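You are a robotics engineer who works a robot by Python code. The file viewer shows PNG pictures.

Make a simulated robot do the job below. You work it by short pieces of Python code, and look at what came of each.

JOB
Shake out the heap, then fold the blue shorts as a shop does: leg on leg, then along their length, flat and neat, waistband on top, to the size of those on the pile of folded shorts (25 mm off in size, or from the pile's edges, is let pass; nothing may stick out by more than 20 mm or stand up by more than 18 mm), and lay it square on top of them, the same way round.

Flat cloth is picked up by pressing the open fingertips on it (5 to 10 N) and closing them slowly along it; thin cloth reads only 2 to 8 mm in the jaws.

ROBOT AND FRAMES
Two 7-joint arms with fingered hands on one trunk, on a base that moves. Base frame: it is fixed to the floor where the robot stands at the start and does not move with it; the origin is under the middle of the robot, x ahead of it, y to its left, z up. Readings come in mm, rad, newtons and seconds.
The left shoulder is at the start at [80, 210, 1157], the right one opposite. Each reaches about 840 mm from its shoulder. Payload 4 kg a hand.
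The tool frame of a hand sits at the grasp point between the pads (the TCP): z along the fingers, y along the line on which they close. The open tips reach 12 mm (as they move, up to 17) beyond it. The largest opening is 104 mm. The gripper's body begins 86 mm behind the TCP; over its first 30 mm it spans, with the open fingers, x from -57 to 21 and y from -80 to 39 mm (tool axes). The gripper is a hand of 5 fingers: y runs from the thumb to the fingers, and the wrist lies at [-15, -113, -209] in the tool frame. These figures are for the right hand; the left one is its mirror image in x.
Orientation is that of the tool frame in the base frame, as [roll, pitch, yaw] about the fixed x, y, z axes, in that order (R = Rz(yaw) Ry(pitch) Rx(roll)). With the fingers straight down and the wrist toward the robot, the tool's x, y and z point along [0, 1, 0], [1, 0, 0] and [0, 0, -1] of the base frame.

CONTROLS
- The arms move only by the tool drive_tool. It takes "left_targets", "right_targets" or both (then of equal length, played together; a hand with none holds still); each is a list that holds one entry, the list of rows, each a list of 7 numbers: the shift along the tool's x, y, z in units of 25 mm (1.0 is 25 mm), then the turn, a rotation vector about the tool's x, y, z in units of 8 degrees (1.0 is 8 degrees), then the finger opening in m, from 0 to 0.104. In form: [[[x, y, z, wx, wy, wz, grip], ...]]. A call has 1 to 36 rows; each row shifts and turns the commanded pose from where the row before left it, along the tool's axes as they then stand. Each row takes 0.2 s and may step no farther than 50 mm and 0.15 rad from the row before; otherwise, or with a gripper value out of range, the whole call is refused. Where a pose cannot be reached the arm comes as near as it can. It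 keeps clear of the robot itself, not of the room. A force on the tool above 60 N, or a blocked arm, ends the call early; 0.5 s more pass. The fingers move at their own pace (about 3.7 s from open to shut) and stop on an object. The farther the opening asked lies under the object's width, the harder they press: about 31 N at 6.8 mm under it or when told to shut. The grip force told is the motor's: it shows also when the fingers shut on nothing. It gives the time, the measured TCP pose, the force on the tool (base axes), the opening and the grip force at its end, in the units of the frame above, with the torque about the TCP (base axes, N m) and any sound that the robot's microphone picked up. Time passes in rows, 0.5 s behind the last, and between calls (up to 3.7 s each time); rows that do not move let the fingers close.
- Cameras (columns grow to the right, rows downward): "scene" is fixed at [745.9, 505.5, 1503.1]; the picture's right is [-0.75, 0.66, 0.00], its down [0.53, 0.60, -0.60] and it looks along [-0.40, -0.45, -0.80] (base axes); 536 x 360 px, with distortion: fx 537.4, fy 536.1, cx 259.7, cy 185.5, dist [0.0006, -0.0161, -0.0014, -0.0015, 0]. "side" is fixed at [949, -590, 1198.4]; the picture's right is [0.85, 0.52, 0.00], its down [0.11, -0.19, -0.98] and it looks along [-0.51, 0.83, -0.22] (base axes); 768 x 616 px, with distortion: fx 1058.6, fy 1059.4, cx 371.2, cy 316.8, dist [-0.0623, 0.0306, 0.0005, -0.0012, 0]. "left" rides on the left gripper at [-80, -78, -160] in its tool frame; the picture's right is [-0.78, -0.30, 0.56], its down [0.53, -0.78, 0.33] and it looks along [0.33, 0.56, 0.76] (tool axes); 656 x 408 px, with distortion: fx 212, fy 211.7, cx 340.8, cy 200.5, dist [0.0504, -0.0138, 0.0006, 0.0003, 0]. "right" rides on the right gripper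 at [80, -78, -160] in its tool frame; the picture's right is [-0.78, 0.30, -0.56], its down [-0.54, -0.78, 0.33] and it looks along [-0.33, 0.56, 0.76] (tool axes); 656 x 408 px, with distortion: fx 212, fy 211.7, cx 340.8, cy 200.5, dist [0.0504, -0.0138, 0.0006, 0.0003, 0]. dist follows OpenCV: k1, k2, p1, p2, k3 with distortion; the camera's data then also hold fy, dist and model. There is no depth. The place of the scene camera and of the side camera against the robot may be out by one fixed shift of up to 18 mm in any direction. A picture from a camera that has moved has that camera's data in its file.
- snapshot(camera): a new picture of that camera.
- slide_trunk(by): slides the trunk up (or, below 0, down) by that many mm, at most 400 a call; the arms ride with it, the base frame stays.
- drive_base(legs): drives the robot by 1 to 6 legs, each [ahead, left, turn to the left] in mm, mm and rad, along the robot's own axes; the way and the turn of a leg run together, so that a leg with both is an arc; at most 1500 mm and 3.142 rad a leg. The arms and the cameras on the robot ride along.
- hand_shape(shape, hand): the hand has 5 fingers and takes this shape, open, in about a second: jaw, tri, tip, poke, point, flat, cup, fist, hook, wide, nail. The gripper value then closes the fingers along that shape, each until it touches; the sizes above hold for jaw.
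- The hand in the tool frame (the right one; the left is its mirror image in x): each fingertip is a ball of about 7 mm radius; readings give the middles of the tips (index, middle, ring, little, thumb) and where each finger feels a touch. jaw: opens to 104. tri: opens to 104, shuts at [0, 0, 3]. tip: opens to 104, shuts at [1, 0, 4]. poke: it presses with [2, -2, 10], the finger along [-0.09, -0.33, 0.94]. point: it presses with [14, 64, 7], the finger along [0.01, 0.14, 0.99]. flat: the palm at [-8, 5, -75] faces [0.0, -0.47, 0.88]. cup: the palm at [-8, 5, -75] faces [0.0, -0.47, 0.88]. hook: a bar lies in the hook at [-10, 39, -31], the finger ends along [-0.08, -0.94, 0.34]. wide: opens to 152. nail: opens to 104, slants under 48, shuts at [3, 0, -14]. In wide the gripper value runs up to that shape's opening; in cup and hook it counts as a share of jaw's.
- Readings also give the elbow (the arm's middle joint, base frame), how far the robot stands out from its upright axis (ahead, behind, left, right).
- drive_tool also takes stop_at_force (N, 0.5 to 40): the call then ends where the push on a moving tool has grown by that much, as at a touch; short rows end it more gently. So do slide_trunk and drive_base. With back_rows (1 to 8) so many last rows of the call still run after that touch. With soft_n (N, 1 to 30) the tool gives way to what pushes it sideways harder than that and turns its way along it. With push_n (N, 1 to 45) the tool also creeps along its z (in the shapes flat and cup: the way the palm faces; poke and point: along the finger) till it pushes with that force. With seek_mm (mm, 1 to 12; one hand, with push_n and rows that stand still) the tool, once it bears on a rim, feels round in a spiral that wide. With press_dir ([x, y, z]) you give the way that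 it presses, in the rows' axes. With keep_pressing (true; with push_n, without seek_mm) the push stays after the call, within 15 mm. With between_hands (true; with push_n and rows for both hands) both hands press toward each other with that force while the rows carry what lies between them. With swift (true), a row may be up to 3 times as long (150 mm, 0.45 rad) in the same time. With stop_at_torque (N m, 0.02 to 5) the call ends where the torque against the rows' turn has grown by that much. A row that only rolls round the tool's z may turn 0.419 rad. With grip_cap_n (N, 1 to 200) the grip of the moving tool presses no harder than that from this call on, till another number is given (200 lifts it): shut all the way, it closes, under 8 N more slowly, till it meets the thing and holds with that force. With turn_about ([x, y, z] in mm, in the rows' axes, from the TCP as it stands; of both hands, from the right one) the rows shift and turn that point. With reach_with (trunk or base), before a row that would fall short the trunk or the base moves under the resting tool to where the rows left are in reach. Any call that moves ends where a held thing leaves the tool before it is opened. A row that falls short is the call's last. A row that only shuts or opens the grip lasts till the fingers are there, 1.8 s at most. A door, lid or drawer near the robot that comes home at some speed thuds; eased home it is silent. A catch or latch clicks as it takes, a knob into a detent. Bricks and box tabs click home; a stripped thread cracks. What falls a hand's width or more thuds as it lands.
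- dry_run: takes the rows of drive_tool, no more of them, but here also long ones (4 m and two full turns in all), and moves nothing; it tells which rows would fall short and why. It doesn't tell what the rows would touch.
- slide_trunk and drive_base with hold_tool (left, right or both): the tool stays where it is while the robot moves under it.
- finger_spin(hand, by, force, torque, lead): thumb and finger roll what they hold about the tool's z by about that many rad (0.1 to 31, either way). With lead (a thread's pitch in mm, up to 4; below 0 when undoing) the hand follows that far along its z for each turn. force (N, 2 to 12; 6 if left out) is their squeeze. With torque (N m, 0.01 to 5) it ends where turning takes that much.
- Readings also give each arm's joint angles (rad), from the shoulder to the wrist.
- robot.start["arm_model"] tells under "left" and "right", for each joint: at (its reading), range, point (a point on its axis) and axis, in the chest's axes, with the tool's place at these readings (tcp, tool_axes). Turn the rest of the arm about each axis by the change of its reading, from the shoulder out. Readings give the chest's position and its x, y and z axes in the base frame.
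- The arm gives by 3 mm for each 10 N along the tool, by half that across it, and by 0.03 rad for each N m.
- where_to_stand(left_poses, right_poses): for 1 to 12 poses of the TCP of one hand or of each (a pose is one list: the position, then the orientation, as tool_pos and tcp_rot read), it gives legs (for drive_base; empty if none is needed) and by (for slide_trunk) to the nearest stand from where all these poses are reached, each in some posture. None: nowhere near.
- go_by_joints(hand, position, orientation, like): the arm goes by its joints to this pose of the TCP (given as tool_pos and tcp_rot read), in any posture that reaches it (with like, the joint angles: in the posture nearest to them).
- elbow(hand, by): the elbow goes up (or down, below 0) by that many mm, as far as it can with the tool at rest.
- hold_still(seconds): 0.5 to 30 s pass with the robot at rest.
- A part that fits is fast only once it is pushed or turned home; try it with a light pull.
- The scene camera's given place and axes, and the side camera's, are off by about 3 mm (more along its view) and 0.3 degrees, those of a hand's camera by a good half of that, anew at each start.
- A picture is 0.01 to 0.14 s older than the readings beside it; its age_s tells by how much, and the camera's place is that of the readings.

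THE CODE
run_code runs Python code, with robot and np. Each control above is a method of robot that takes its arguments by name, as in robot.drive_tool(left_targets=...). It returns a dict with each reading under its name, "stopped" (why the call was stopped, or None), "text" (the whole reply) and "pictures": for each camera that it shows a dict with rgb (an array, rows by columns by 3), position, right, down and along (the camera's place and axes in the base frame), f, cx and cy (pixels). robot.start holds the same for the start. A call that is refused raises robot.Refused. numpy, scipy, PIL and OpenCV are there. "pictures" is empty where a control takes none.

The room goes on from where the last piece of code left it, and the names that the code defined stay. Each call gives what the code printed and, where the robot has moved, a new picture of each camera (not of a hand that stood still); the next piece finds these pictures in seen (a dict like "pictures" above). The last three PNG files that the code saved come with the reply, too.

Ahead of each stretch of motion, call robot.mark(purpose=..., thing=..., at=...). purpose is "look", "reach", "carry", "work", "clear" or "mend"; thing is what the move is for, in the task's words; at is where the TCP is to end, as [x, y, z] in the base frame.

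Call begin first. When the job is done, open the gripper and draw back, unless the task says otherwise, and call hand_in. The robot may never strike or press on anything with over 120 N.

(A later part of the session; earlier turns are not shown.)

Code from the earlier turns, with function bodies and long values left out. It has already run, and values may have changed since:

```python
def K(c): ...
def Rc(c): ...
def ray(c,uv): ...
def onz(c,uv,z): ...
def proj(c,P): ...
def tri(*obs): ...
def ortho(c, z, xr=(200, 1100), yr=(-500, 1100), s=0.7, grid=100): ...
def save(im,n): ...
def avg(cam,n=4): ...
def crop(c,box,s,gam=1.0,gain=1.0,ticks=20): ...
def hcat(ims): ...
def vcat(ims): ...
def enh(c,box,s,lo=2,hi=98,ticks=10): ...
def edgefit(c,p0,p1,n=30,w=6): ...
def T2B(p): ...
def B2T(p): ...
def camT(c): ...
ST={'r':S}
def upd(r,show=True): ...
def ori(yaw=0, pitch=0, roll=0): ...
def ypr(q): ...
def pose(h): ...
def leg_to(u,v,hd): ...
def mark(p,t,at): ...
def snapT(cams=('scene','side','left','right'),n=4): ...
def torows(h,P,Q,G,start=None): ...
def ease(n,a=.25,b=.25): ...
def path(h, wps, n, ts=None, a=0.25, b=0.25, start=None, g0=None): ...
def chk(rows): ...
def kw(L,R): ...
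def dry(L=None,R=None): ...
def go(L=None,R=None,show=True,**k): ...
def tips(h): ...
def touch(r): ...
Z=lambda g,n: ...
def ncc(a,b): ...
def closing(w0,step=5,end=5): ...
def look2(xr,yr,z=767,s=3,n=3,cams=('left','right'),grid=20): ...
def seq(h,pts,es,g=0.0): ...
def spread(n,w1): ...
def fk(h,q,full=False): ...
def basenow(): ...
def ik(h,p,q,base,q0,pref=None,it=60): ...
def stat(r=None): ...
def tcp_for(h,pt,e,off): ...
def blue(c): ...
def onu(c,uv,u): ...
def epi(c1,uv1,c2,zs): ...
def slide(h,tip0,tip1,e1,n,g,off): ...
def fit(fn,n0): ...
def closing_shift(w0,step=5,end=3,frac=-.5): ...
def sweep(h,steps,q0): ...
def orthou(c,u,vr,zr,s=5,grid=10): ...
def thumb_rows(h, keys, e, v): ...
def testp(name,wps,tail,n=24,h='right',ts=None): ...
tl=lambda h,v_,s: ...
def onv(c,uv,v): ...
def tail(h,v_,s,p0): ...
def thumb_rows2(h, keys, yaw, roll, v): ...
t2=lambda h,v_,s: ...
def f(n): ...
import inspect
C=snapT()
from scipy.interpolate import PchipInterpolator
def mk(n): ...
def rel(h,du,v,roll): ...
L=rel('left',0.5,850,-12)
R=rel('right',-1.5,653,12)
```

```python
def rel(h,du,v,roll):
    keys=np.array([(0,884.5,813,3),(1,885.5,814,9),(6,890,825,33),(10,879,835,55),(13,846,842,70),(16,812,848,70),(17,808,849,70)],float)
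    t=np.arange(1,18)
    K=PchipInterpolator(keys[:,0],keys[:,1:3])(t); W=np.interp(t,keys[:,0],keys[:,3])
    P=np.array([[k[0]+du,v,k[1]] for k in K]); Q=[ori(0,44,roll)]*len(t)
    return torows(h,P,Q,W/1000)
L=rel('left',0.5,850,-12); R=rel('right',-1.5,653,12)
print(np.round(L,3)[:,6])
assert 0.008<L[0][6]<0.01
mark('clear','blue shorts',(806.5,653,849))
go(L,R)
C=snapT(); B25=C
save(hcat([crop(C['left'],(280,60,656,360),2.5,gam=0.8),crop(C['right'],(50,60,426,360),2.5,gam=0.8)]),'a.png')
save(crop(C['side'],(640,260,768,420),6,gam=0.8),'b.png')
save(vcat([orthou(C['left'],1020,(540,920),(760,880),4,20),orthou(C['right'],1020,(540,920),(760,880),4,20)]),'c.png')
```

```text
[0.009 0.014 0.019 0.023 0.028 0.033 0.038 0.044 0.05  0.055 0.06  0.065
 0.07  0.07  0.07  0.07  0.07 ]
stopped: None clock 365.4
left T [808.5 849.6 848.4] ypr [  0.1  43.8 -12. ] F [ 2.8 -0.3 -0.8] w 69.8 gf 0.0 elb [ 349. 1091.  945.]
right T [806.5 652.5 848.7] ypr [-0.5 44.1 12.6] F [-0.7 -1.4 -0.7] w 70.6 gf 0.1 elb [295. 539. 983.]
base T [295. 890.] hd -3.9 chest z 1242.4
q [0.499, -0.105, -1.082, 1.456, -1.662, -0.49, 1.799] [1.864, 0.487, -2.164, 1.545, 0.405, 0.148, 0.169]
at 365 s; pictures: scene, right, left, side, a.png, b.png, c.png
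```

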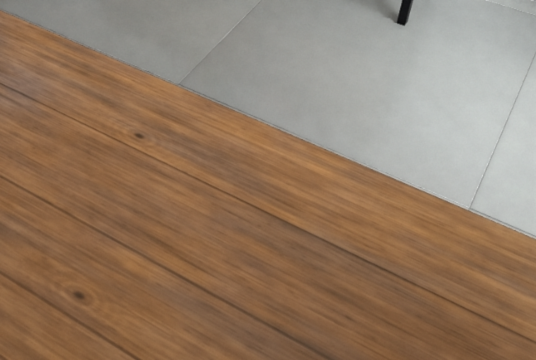

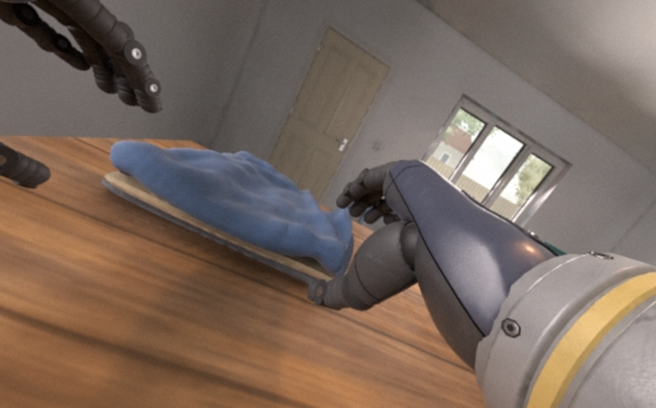

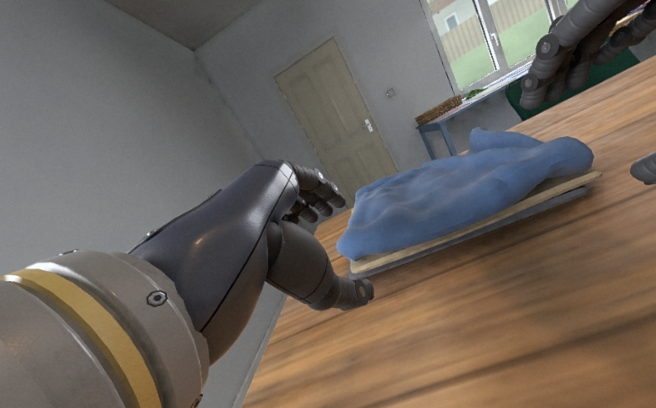

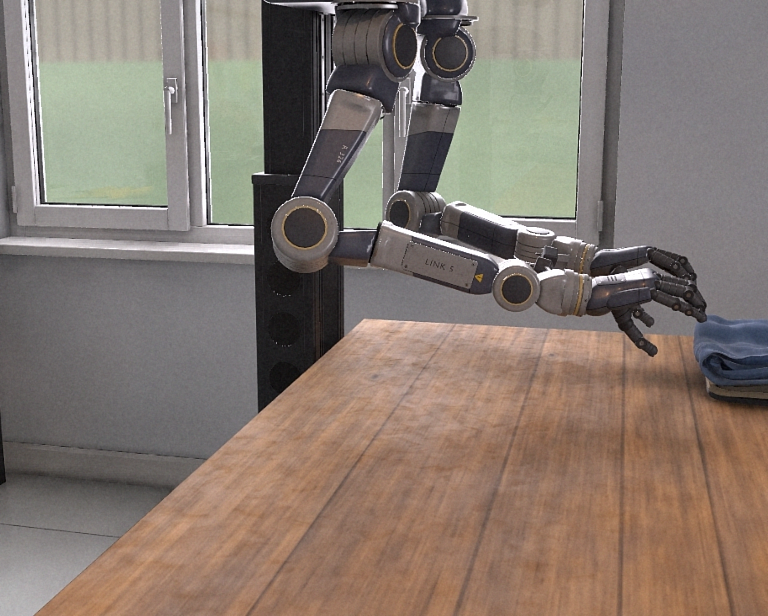

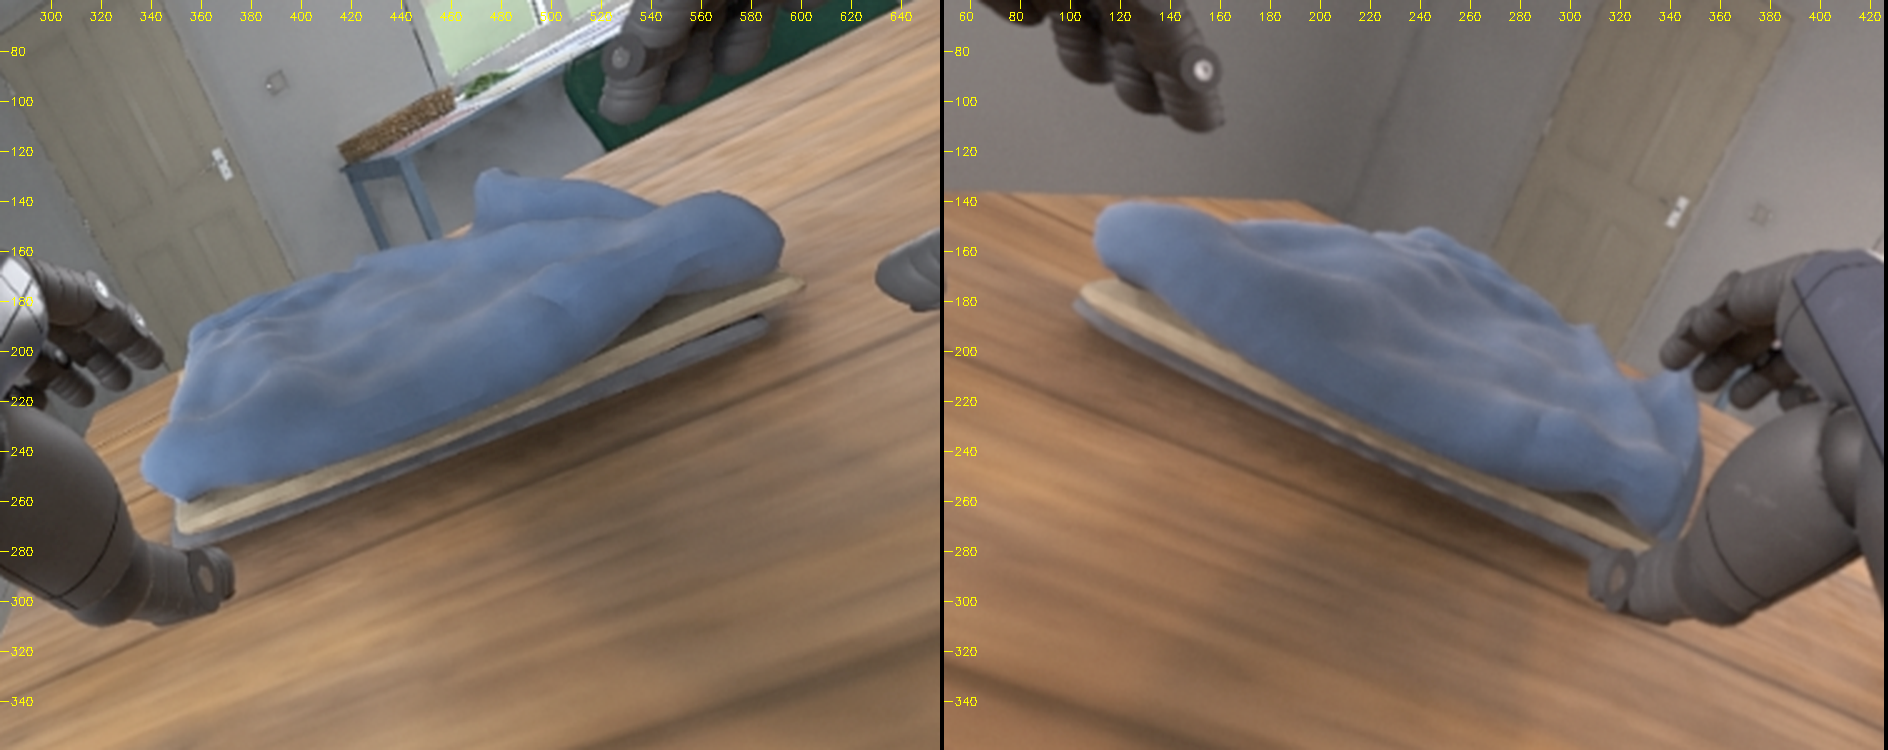

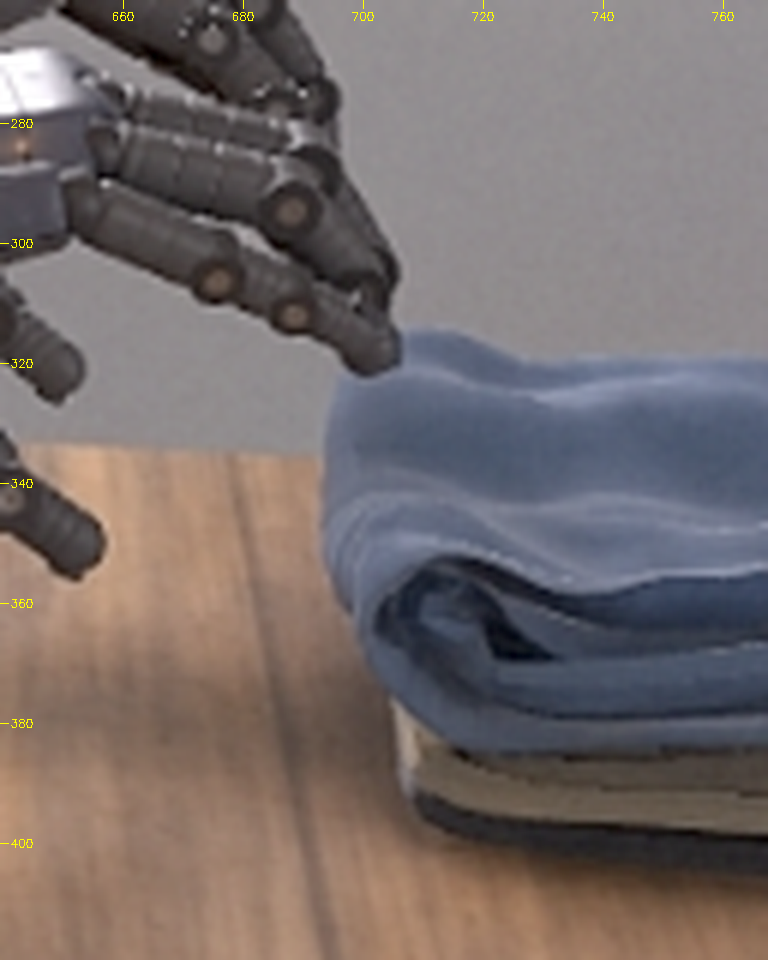

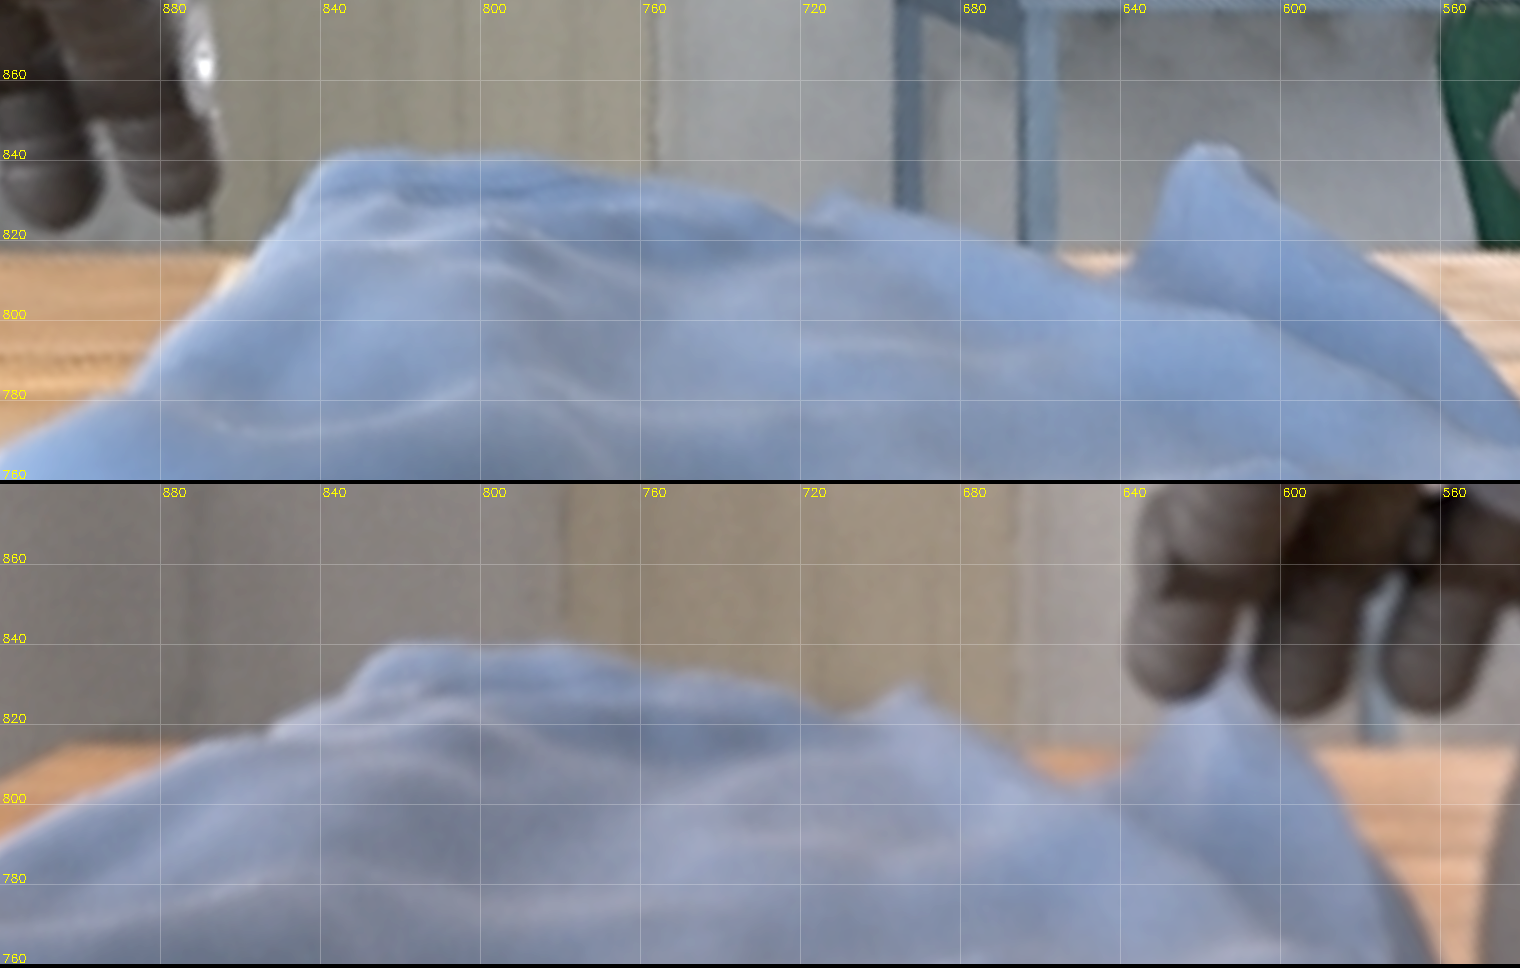

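```python
for v,p in ((600,(701,365)),(700,(693,346)),(780,(693,338)),(870,(698,322)),(600,(708,390)),(620,(706,380)),(600,(716,353)),(870,(712,314))):
    print(v,p,onv(C['side'],p,v).round())
save(vcat([orthou(C['left'],850,(560,920),(750,860),4.5,10),orthou(C['right'],850,(560,920),(750,860),4.5,10)]),'a.png')
save(hcat([ortho(C['left'],820,(800,1160),(540,920),2.5,20),ortho(C['right'],820,(800,1160),(540,920),2.5,20)]),'c.png')
print(C['left']['position'],C['right']['position'])
```

```text
600 (701, 365) [836. 600. 821.]
700 (693, 346) [831. 700. 823.]
780 (693, 338) [836. 780. 817.]
870 (698, 322) [848. 870. 823.]
600 (708, 390) [847. 600. 787.]
620 (706, 380) [845. 620. 795.]
600 (716, 353) [854. 600. 840.]
870 (712, 314) [869. 870. 837.]
[632.51112932 804.28702046 919.8       ] [629.68726493 698.08237937 919.4       ]
at 365 s; pictures: a.png, c.png
```

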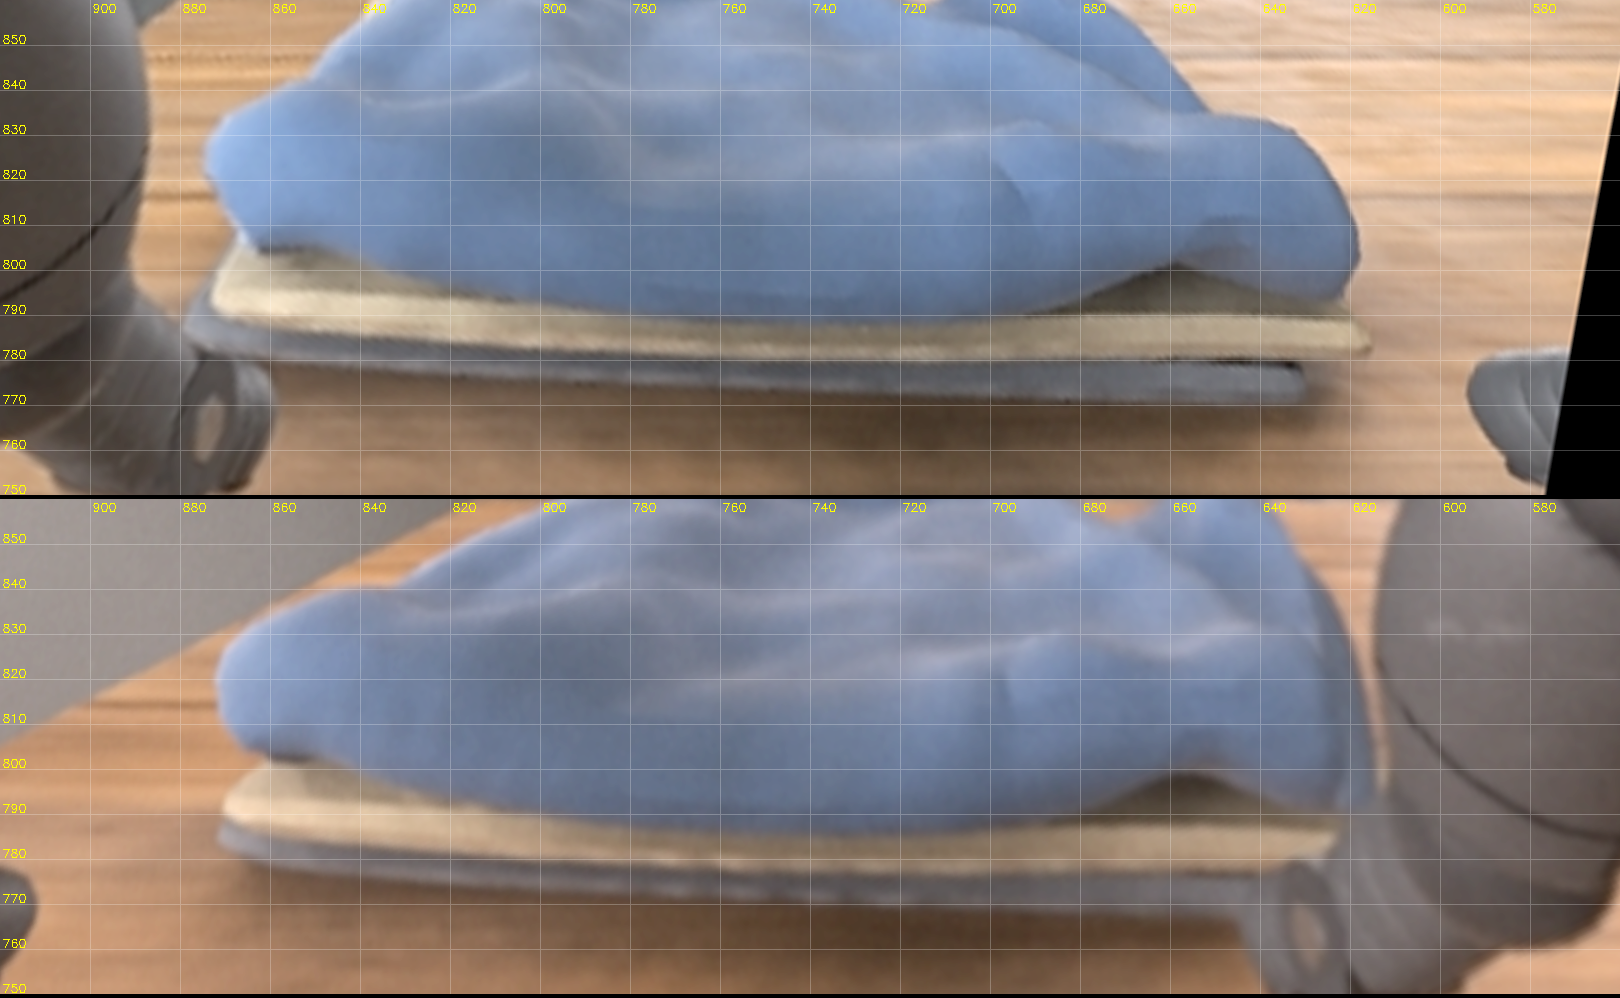

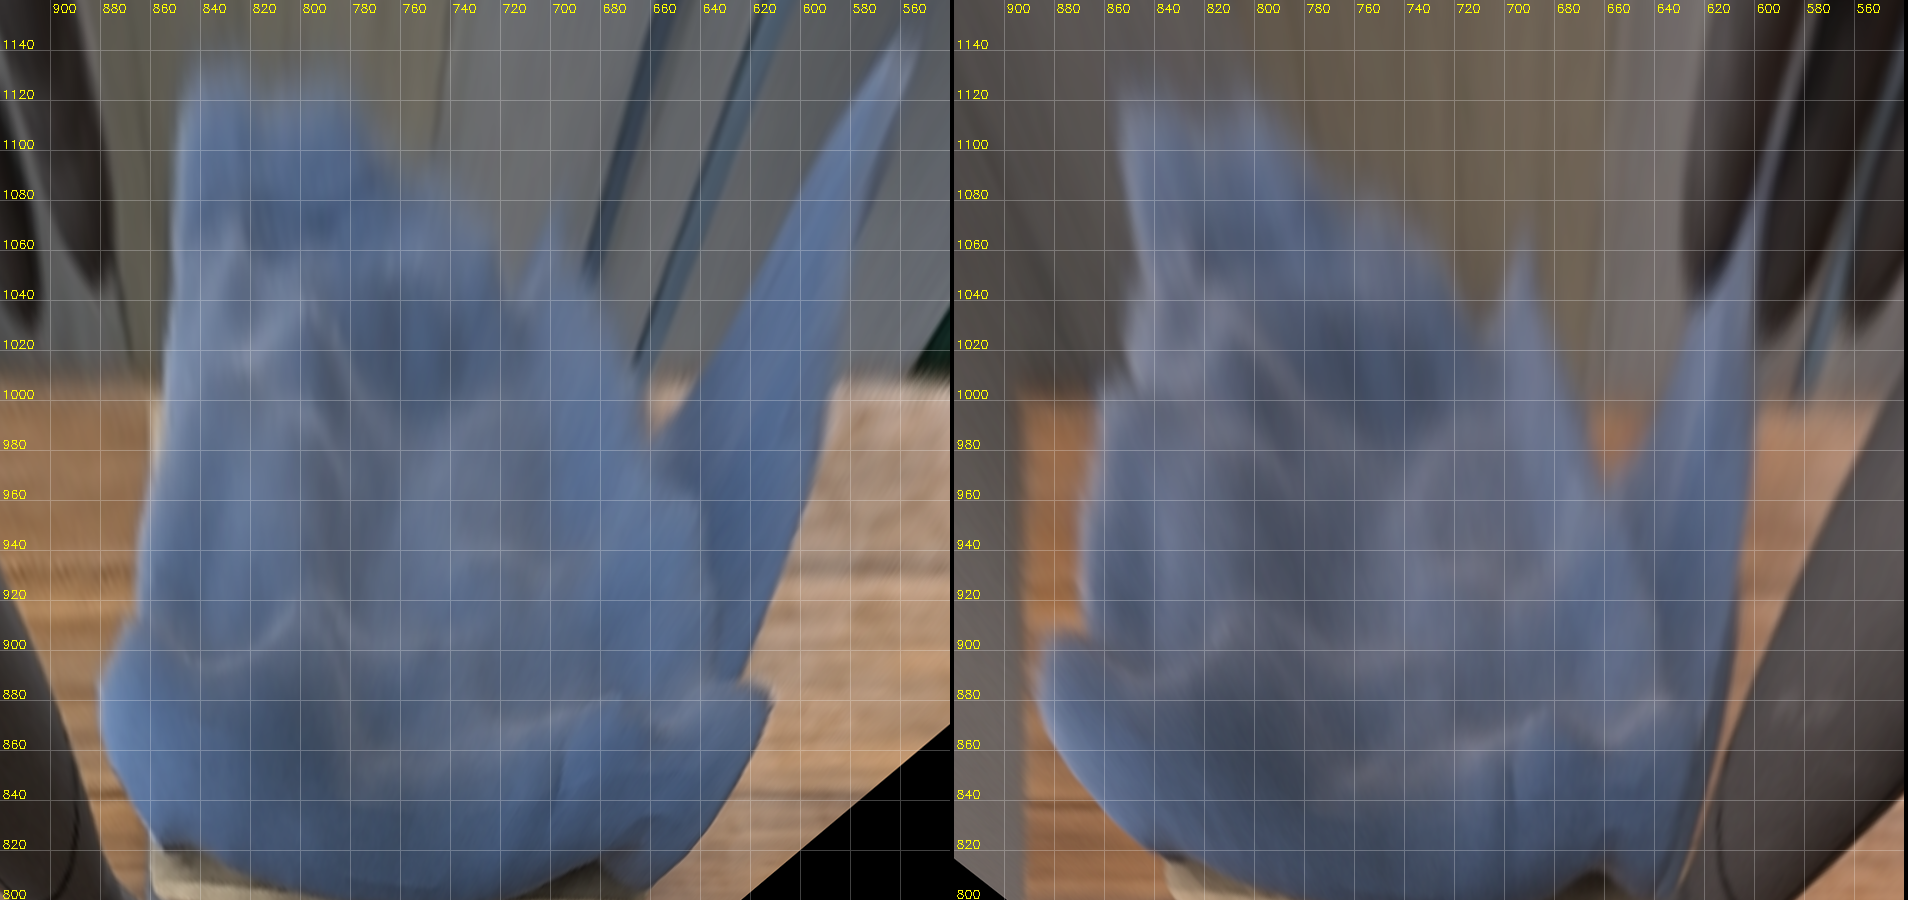

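```python
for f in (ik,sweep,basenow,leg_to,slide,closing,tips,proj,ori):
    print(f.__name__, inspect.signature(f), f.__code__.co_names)
am=robot.start['arm_model']['right']
print(am if not isinstance(am,dict) else {k:am[k] for k in am})
import dis
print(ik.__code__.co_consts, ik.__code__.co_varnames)
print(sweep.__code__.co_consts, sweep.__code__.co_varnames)
```

```text
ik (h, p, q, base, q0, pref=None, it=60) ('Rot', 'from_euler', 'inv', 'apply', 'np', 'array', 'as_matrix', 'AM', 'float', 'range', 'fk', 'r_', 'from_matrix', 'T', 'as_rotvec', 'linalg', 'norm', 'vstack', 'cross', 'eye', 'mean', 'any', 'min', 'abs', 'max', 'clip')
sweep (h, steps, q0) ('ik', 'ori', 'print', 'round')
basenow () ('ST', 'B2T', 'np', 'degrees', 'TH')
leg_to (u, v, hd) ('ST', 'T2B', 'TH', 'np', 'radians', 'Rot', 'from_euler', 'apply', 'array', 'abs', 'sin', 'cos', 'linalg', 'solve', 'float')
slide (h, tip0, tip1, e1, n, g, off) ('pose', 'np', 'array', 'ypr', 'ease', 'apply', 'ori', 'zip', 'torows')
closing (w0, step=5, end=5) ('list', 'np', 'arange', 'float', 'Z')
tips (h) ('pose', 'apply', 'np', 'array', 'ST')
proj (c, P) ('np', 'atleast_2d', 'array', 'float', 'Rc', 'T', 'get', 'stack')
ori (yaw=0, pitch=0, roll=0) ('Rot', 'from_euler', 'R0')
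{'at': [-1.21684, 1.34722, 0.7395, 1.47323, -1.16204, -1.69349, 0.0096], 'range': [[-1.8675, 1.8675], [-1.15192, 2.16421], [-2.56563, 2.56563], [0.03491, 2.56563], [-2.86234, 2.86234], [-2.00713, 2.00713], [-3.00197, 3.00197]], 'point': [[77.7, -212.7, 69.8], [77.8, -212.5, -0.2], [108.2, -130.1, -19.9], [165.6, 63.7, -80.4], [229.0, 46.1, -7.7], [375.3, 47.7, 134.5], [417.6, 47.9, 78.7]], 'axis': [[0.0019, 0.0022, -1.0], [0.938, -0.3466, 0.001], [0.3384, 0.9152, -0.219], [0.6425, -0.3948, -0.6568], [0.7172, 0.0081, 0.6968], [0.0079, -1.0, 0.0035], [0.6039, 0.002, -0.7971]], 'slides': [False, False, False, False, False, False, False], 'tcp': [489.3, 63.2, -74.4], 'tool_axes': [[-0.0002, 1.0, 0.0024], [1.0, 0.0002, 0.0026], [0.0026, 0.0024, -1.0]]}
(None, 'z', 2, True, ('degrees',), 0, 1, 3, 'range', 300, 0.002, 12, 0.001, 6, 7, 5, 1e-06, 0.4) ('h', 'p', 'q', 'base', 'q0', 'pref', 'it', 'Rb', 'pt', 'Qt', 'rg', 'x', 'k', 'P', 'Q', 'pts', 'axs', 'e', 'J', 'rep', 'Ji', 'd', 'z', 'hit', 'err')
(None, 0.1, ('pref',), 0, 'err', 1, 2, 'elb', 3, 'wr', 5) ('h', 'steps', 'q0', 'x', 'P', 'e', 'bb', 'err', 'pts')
at 365 s; pictures: none, as the robot has not moved
```

```python
print(basenow())
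print(ST.keys())
print({k:(list(v.keys()) if isinstance(v,dict) else type(v)) for k,v in ST.items() if k in ('right','left')})
qR=np.array([1.864, 0.487, -2.164, 1.545, 0.405, 0.148, 0.169]); qL=np.array([0.499, -0.105, -1.082, 1.456, -1.662, -0.49, 1.799])
p,q=pose('right')[:2]
r=ik('right',p,q,basenow(),qR)
print(r)
```

```text
(np.float64(300.87709757304486), np.float64(887.3245359821966), np.float64(-3.940646680755584), np.float64(1242.4))
dict_keys(['r'])
{}
(array([ 1.86407352,  0.47661917, -2.16393259,  1.54202676,  0.40134287,
        0.14178306,  0.16299278]), np.float64(0.025017568033347638), array([[ 363.77600487,  669.78762541, 1312.2       ],
       [ 363.95190033,  669.88585558, 1242.19993277],
       [ 349.54524842,  631.39409297, 1162.1197068 ],
       [ 296.79625753,  538.12442858,  980.37327997],
       [ 391.42877015,  562.09215787,  971.1621178 ],
       [ 584.62571626,  594.47689243,  914.12477054],
       [ 652.97349734,  606.06128752,  904.25802786]]))
at 365 s; pictures: none, as the robot has not moved
```

```python
b0=list(basenow())
def tryik(h,p,e,zc,q0,b=None):
    bb=list(b if b is not None else b0); bb[3]=zc
    best=None
    for s in range(4):
        qq=q0 if s==0 else q0+np.random.RandomState(s).randn(7)*0.5
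        x,err,pts=ik(h,np.array(p,float),ori(*e),tuple(bb),qq)
        if best is None or err<best[1]-0.5: best=(x,err,pts)
        if best[1]<1: break
    return best
qR0=np.array([0.901, 0.92, -1.518, 1.059, -0.45, 0.016, 1.583])
for zc in (1240,1140,1060):
  for p in ((1030,590,810),(1060,520,810)):
    s=f'zc {zc} p {p}: '
    for e in ((0,0,0),(0,20,0),(0,45,0),(30,20,0),(30,45,0),(45,45,0),(60,45,0),(75,45,0),(60,20,0),(90,20,0),(-45,20,0),(-90,0,0)):
        x,err,pts=tryik('right',p,e,zc,qR0)
        s+=f'{e[:2]}:{err:.0f} '
    print(s)
```

```text
zc 1240 p (1030, 590, 810): (0, 0):3 (0, 20):0 (0, 45):0 (30, 20):13 (30, 45):28 (45, 45):64 (60, 45):103 (75, 45):142 (60, 20):76 (90, 20):140 (-45, 20):0 (-90, 0):72 
zc 1240 p (1060, 520, 810): (0, 0):40 (0, 20):8 (0, 45):14 (30, 20):54 (30, 45):69 (45, 45):105 (60, 45):144 (75, 45):184 (60, 20):117 (90, 20):180 (-45, 20):22 (-90, 0):96 
zc 1140 p (1030, 590, 810): (0, 0):0 (0, 20):1 (0, 45):0 (30, 20):0 (30, 45):0 (45, 45):25 (60, 45):67 (75, 45):110 (60, 20):48 (90, 20):117 (-45, 20):0 (-90, 0):51 
zc 1140 p (1060, 520, 810): (0, 0):15 (0, 20):1 (0, 45):0 (30, 20):24 (30, 45):29 (45, 45):69 (60, 45):111 (75, 45):154 (60, 20):92 (90, 20):159 (-45, 20):0 (-90, 0):75 
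zc 1060 p (1030, 590, 810): (0, 0):0 (0, 20):0 (0, 45):0 (30, 20):0 (30, 45):0 (45, 45):2 (60, 45):46 (75, 45):91 (60, 20):35 (90, 20):106 (-45, 20):1 (-90, 0):42 
zc 1060 p (1060, 520, 810): (0, 0):6 (0, 20):0 (0, 45):0 (30, 20):10 (30, 45):5 (45, 45):47 (60, 45):92 (75, 45):136 (60, 20):79 (90, 20):149 (-45, 20):0 (-90, 0):66
at 365 s; pictures: none, as the robot has not moved
```

```python
for zc in (1140,1100,1070):
    for p,e in (((1040,500,815),(35,30,0)),((1030,505,815),(32,32,0)),((1020,500,815),(30,35,0))):
        x,err,pts=tryik('right',p,e,zc,qR0); print(zc,p,e,round(err,1),x.round(2),pts[3].round(),pts[5].round())
    x,err,pts=tryik('left',(1000,830,930),(-10,12,0),zc,qL); print('L',zc,round(err,1),x.round(2),pts[3].round(),pts[5].round())
def mk(n):
    L=path('left',[((860,850,940),(-3,36,-8),70),((990,835,1070),(-10,14,0),70)],n)
    R=path('right',[((860,580,915),(10,42,8),60),((1025,505,958),(32,32,0),46)],n)
    return L,R
L,R=fit(mk,14); print(len(L)); dry(L,R)
```

```text
1140 (1040, 500, 815) (35, 30, 0) 25.9 [ 0.46  1.24 -1.47  0.03 -0.39  0.98  1.41] [ 598.  509. 1041.] [858. 391. 947.]
1140 (1030, 505, 815) (32, 32, 0) 10.1 [ 0.47  1.22 -1.42  0.03 -0.39  0.97  1.39] [ 595.  509. 1034.] [853. 390. 936.]
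1140 (1020, 500, 815) (30, 35, 0) 1.3 [ 0.49  1.19 -1.33  0.03 -0.4   0.98  1.33] [ 588.  506. 1025.] [842. 382. 922.]
L 1140 0.1 [ 0.02  1.19 -0.93  1.    0.36 -1.15  0.69] [ 668. 1092. 1019.] [ 850.  872. 1111.]
1100 (1040, 500, 815) (35, 30, 0) 16.4 [ 0.47  1.31 -1.56  0.03 -0.34  1.02  1.48] [ 603.  505. 1021.] [867. 384. 943.]
1100 (1030, 505, 815) (32, 32, 0) 0.2 [ 0.48  1.29 -1.52  0.05 -0.33  1.    1.46] [ 599.  503. 1015.] [862. 383. 932.]
1100 (1020, 500, 815) (30, 35, 0) 0.1 [ 0.63  1.24 -1.47  0.3  -0.38  0.87  1.46] [ 568.  472. 1001.] [843. 381. 921.]
L 1100 0.3 [ 0.01  1.26 -0.89  1.01  0.39 -1.23  0.66] [ 675. 1088.  997.] [ 850.  872. 1111.]
1070 (1040, 500, 815) (35, 30, 0) 10.5 [ 0.47  1.35 -1.62  0.03 -0.3   1.05  1.53] [ 606.  503. 1007.] [872. 379. 941.]
1070 (1030, 505, 815) (32, 32, 0) 0.4 [ 0.58  1.34 -1.61  0.24 -0.31  0.92  1.55] [ 585.  478. 1001.] [862. 383. 932.]
1070 (1020, 500, 815) (30, 35, 0) 0.0 [ 0.69  1.3  -1.56  0.41 -0.33  0.82  1.53] [560. 457. 990.] [843. 381. 921.]
L 1070 0.0 [-0.    1.31 -0.86  1.    0.42 -1.28  0.63] [ 680. 1083.  982.] [ 850.  872. 1111.]
14
steps [(np.float64(27.9), np.float64(0.066)), (np.float64(29.6), np.float64(0.059))]
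every row is in reach
left fingertips at the last pose, as now bent (base frame): [[722.0, 1102.0, 1078.0], [719.0, 1119.0, 1078.0], [717.0, 1135.0, 1082.0], [712.0, 1149.0, 1094.0], [639.0, 1096.0, 1058.0]]
right fingertips at the last pose, as now bent (base frame): [[837.0, 833.0, 977.0], [850.0, 822.0, 977.0], [861.0, 809.0, 980.0], [870.0, 796.0, 993.0], [795.0, 774.0, 934.0]]
at 365 s; pictures: scene, side
```

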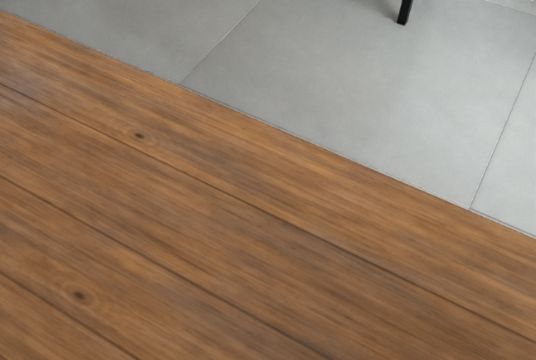

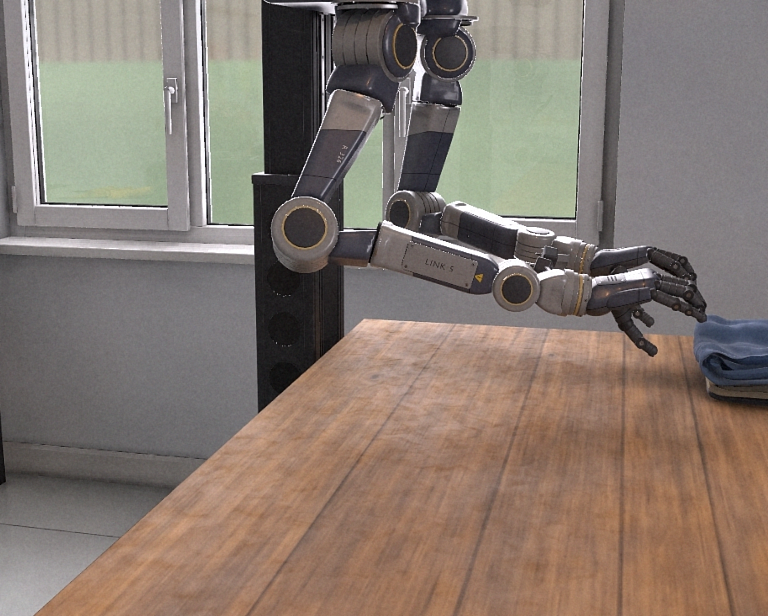

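```python
def mk(n):
    L=path('left',[((860,850,940),(-3,36,-8),70),((990,835,1070),(-10,14,0),70)],n)
    R=path('right',[((860,580,915),(10,42,8),60),((1018,505,958),(31,33,0),46)],n)
    return L,R
L,R=fit(mk,14)
mark('mend','raised hem corner of the blue shorts',(1018,505,818))
go(L,R)
B26=snapT(('left','right'))
zc=basenow()[3]; zr=pose('right')[0][2]
r=robot.slide_trunk(by=float(818-zr)); upd(r); stat(r)
C=snapT(); B27=C
save(crop(C['right'],(100,120,400,340),5,gam=0.8),'a.png')
save(ortho(C['left'],820,(800,1160),(540,920),3,20),'b.png')
save(crop(B26['right'],(100,180,400,400),4,gam=0.8),'c.png')
```

```text
stopped: None clock 369.1
left T [ 989.2  835.5 1071.3] ypr [-10.   14.1   0.1] F [ 0.5 -1.6 -0.5] w 69.8 gf 0.0 elb [ 666. 1094. 1115.]
right T [1018.4  505.3  957.9] ypr [31.2 32.6 -0.1] F [-1.  -1.5 -0.5] w 45.2 gf 0.1 elb [ 583.  472. 1198.]
base T [295. 890.] hd -3.9 chest z 1242.6
q [0.021, 1.178, -0.829, 1.134, 0.291, -1.269, 0.658] [0.621, 1.382, -2.197, 0.358, 0.394, 0.857, 1.353]
stopped: None clock 371.3
left T [988.9 835.2 932.3] ypr [-10.1  14.1  -0. ] F [ 0.8 -1.   0.6] w 69.8 gf 0.0 elb [ 667. 1096.  979.]
right T [1018.5  506.   818.8] ypr [31.2 32.7 -0.1] F [-1.7 -0.8 -0.3] w 45.2 gf 0.0 elb [ 583.  472. 1056.]
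base T [295. 890.] hd -3.9 chest z 1103.2
q [0.028, 1.187, -0.846, 1.131, 0.304, -1.264, 0.667] [0.621, 1.377, -2.166, 0.353, 0.358, 0.857, 1.361]
stopped: None clock 371.3
left T [988.9 835.2 932.3] ypr [-10.1  14.1  -0. ] F [ 0.8 -1.   0.6] w 69.8 gf 0.0 elb [ 667. 1096.  979.]
right T [1018.5  506.   818.8] ypr [31.2 32.7 -0.1] F [-1.7 -0.8 -0.3] w 45.2 gf 0.0 elb [ 583.  472. 1056.]
base T [295. 890.] hd -3.9 chest z 1103.2
q [0.028, 1.187, -0.846, 1.131, 0.304, -1.264, 0.667] [0.621, 1.377, -2.166, 0.353, 0.358, 0.857, 1.361]
at 371 s; pictures: scene, right, left, side, a.png, b.png, c.png
```

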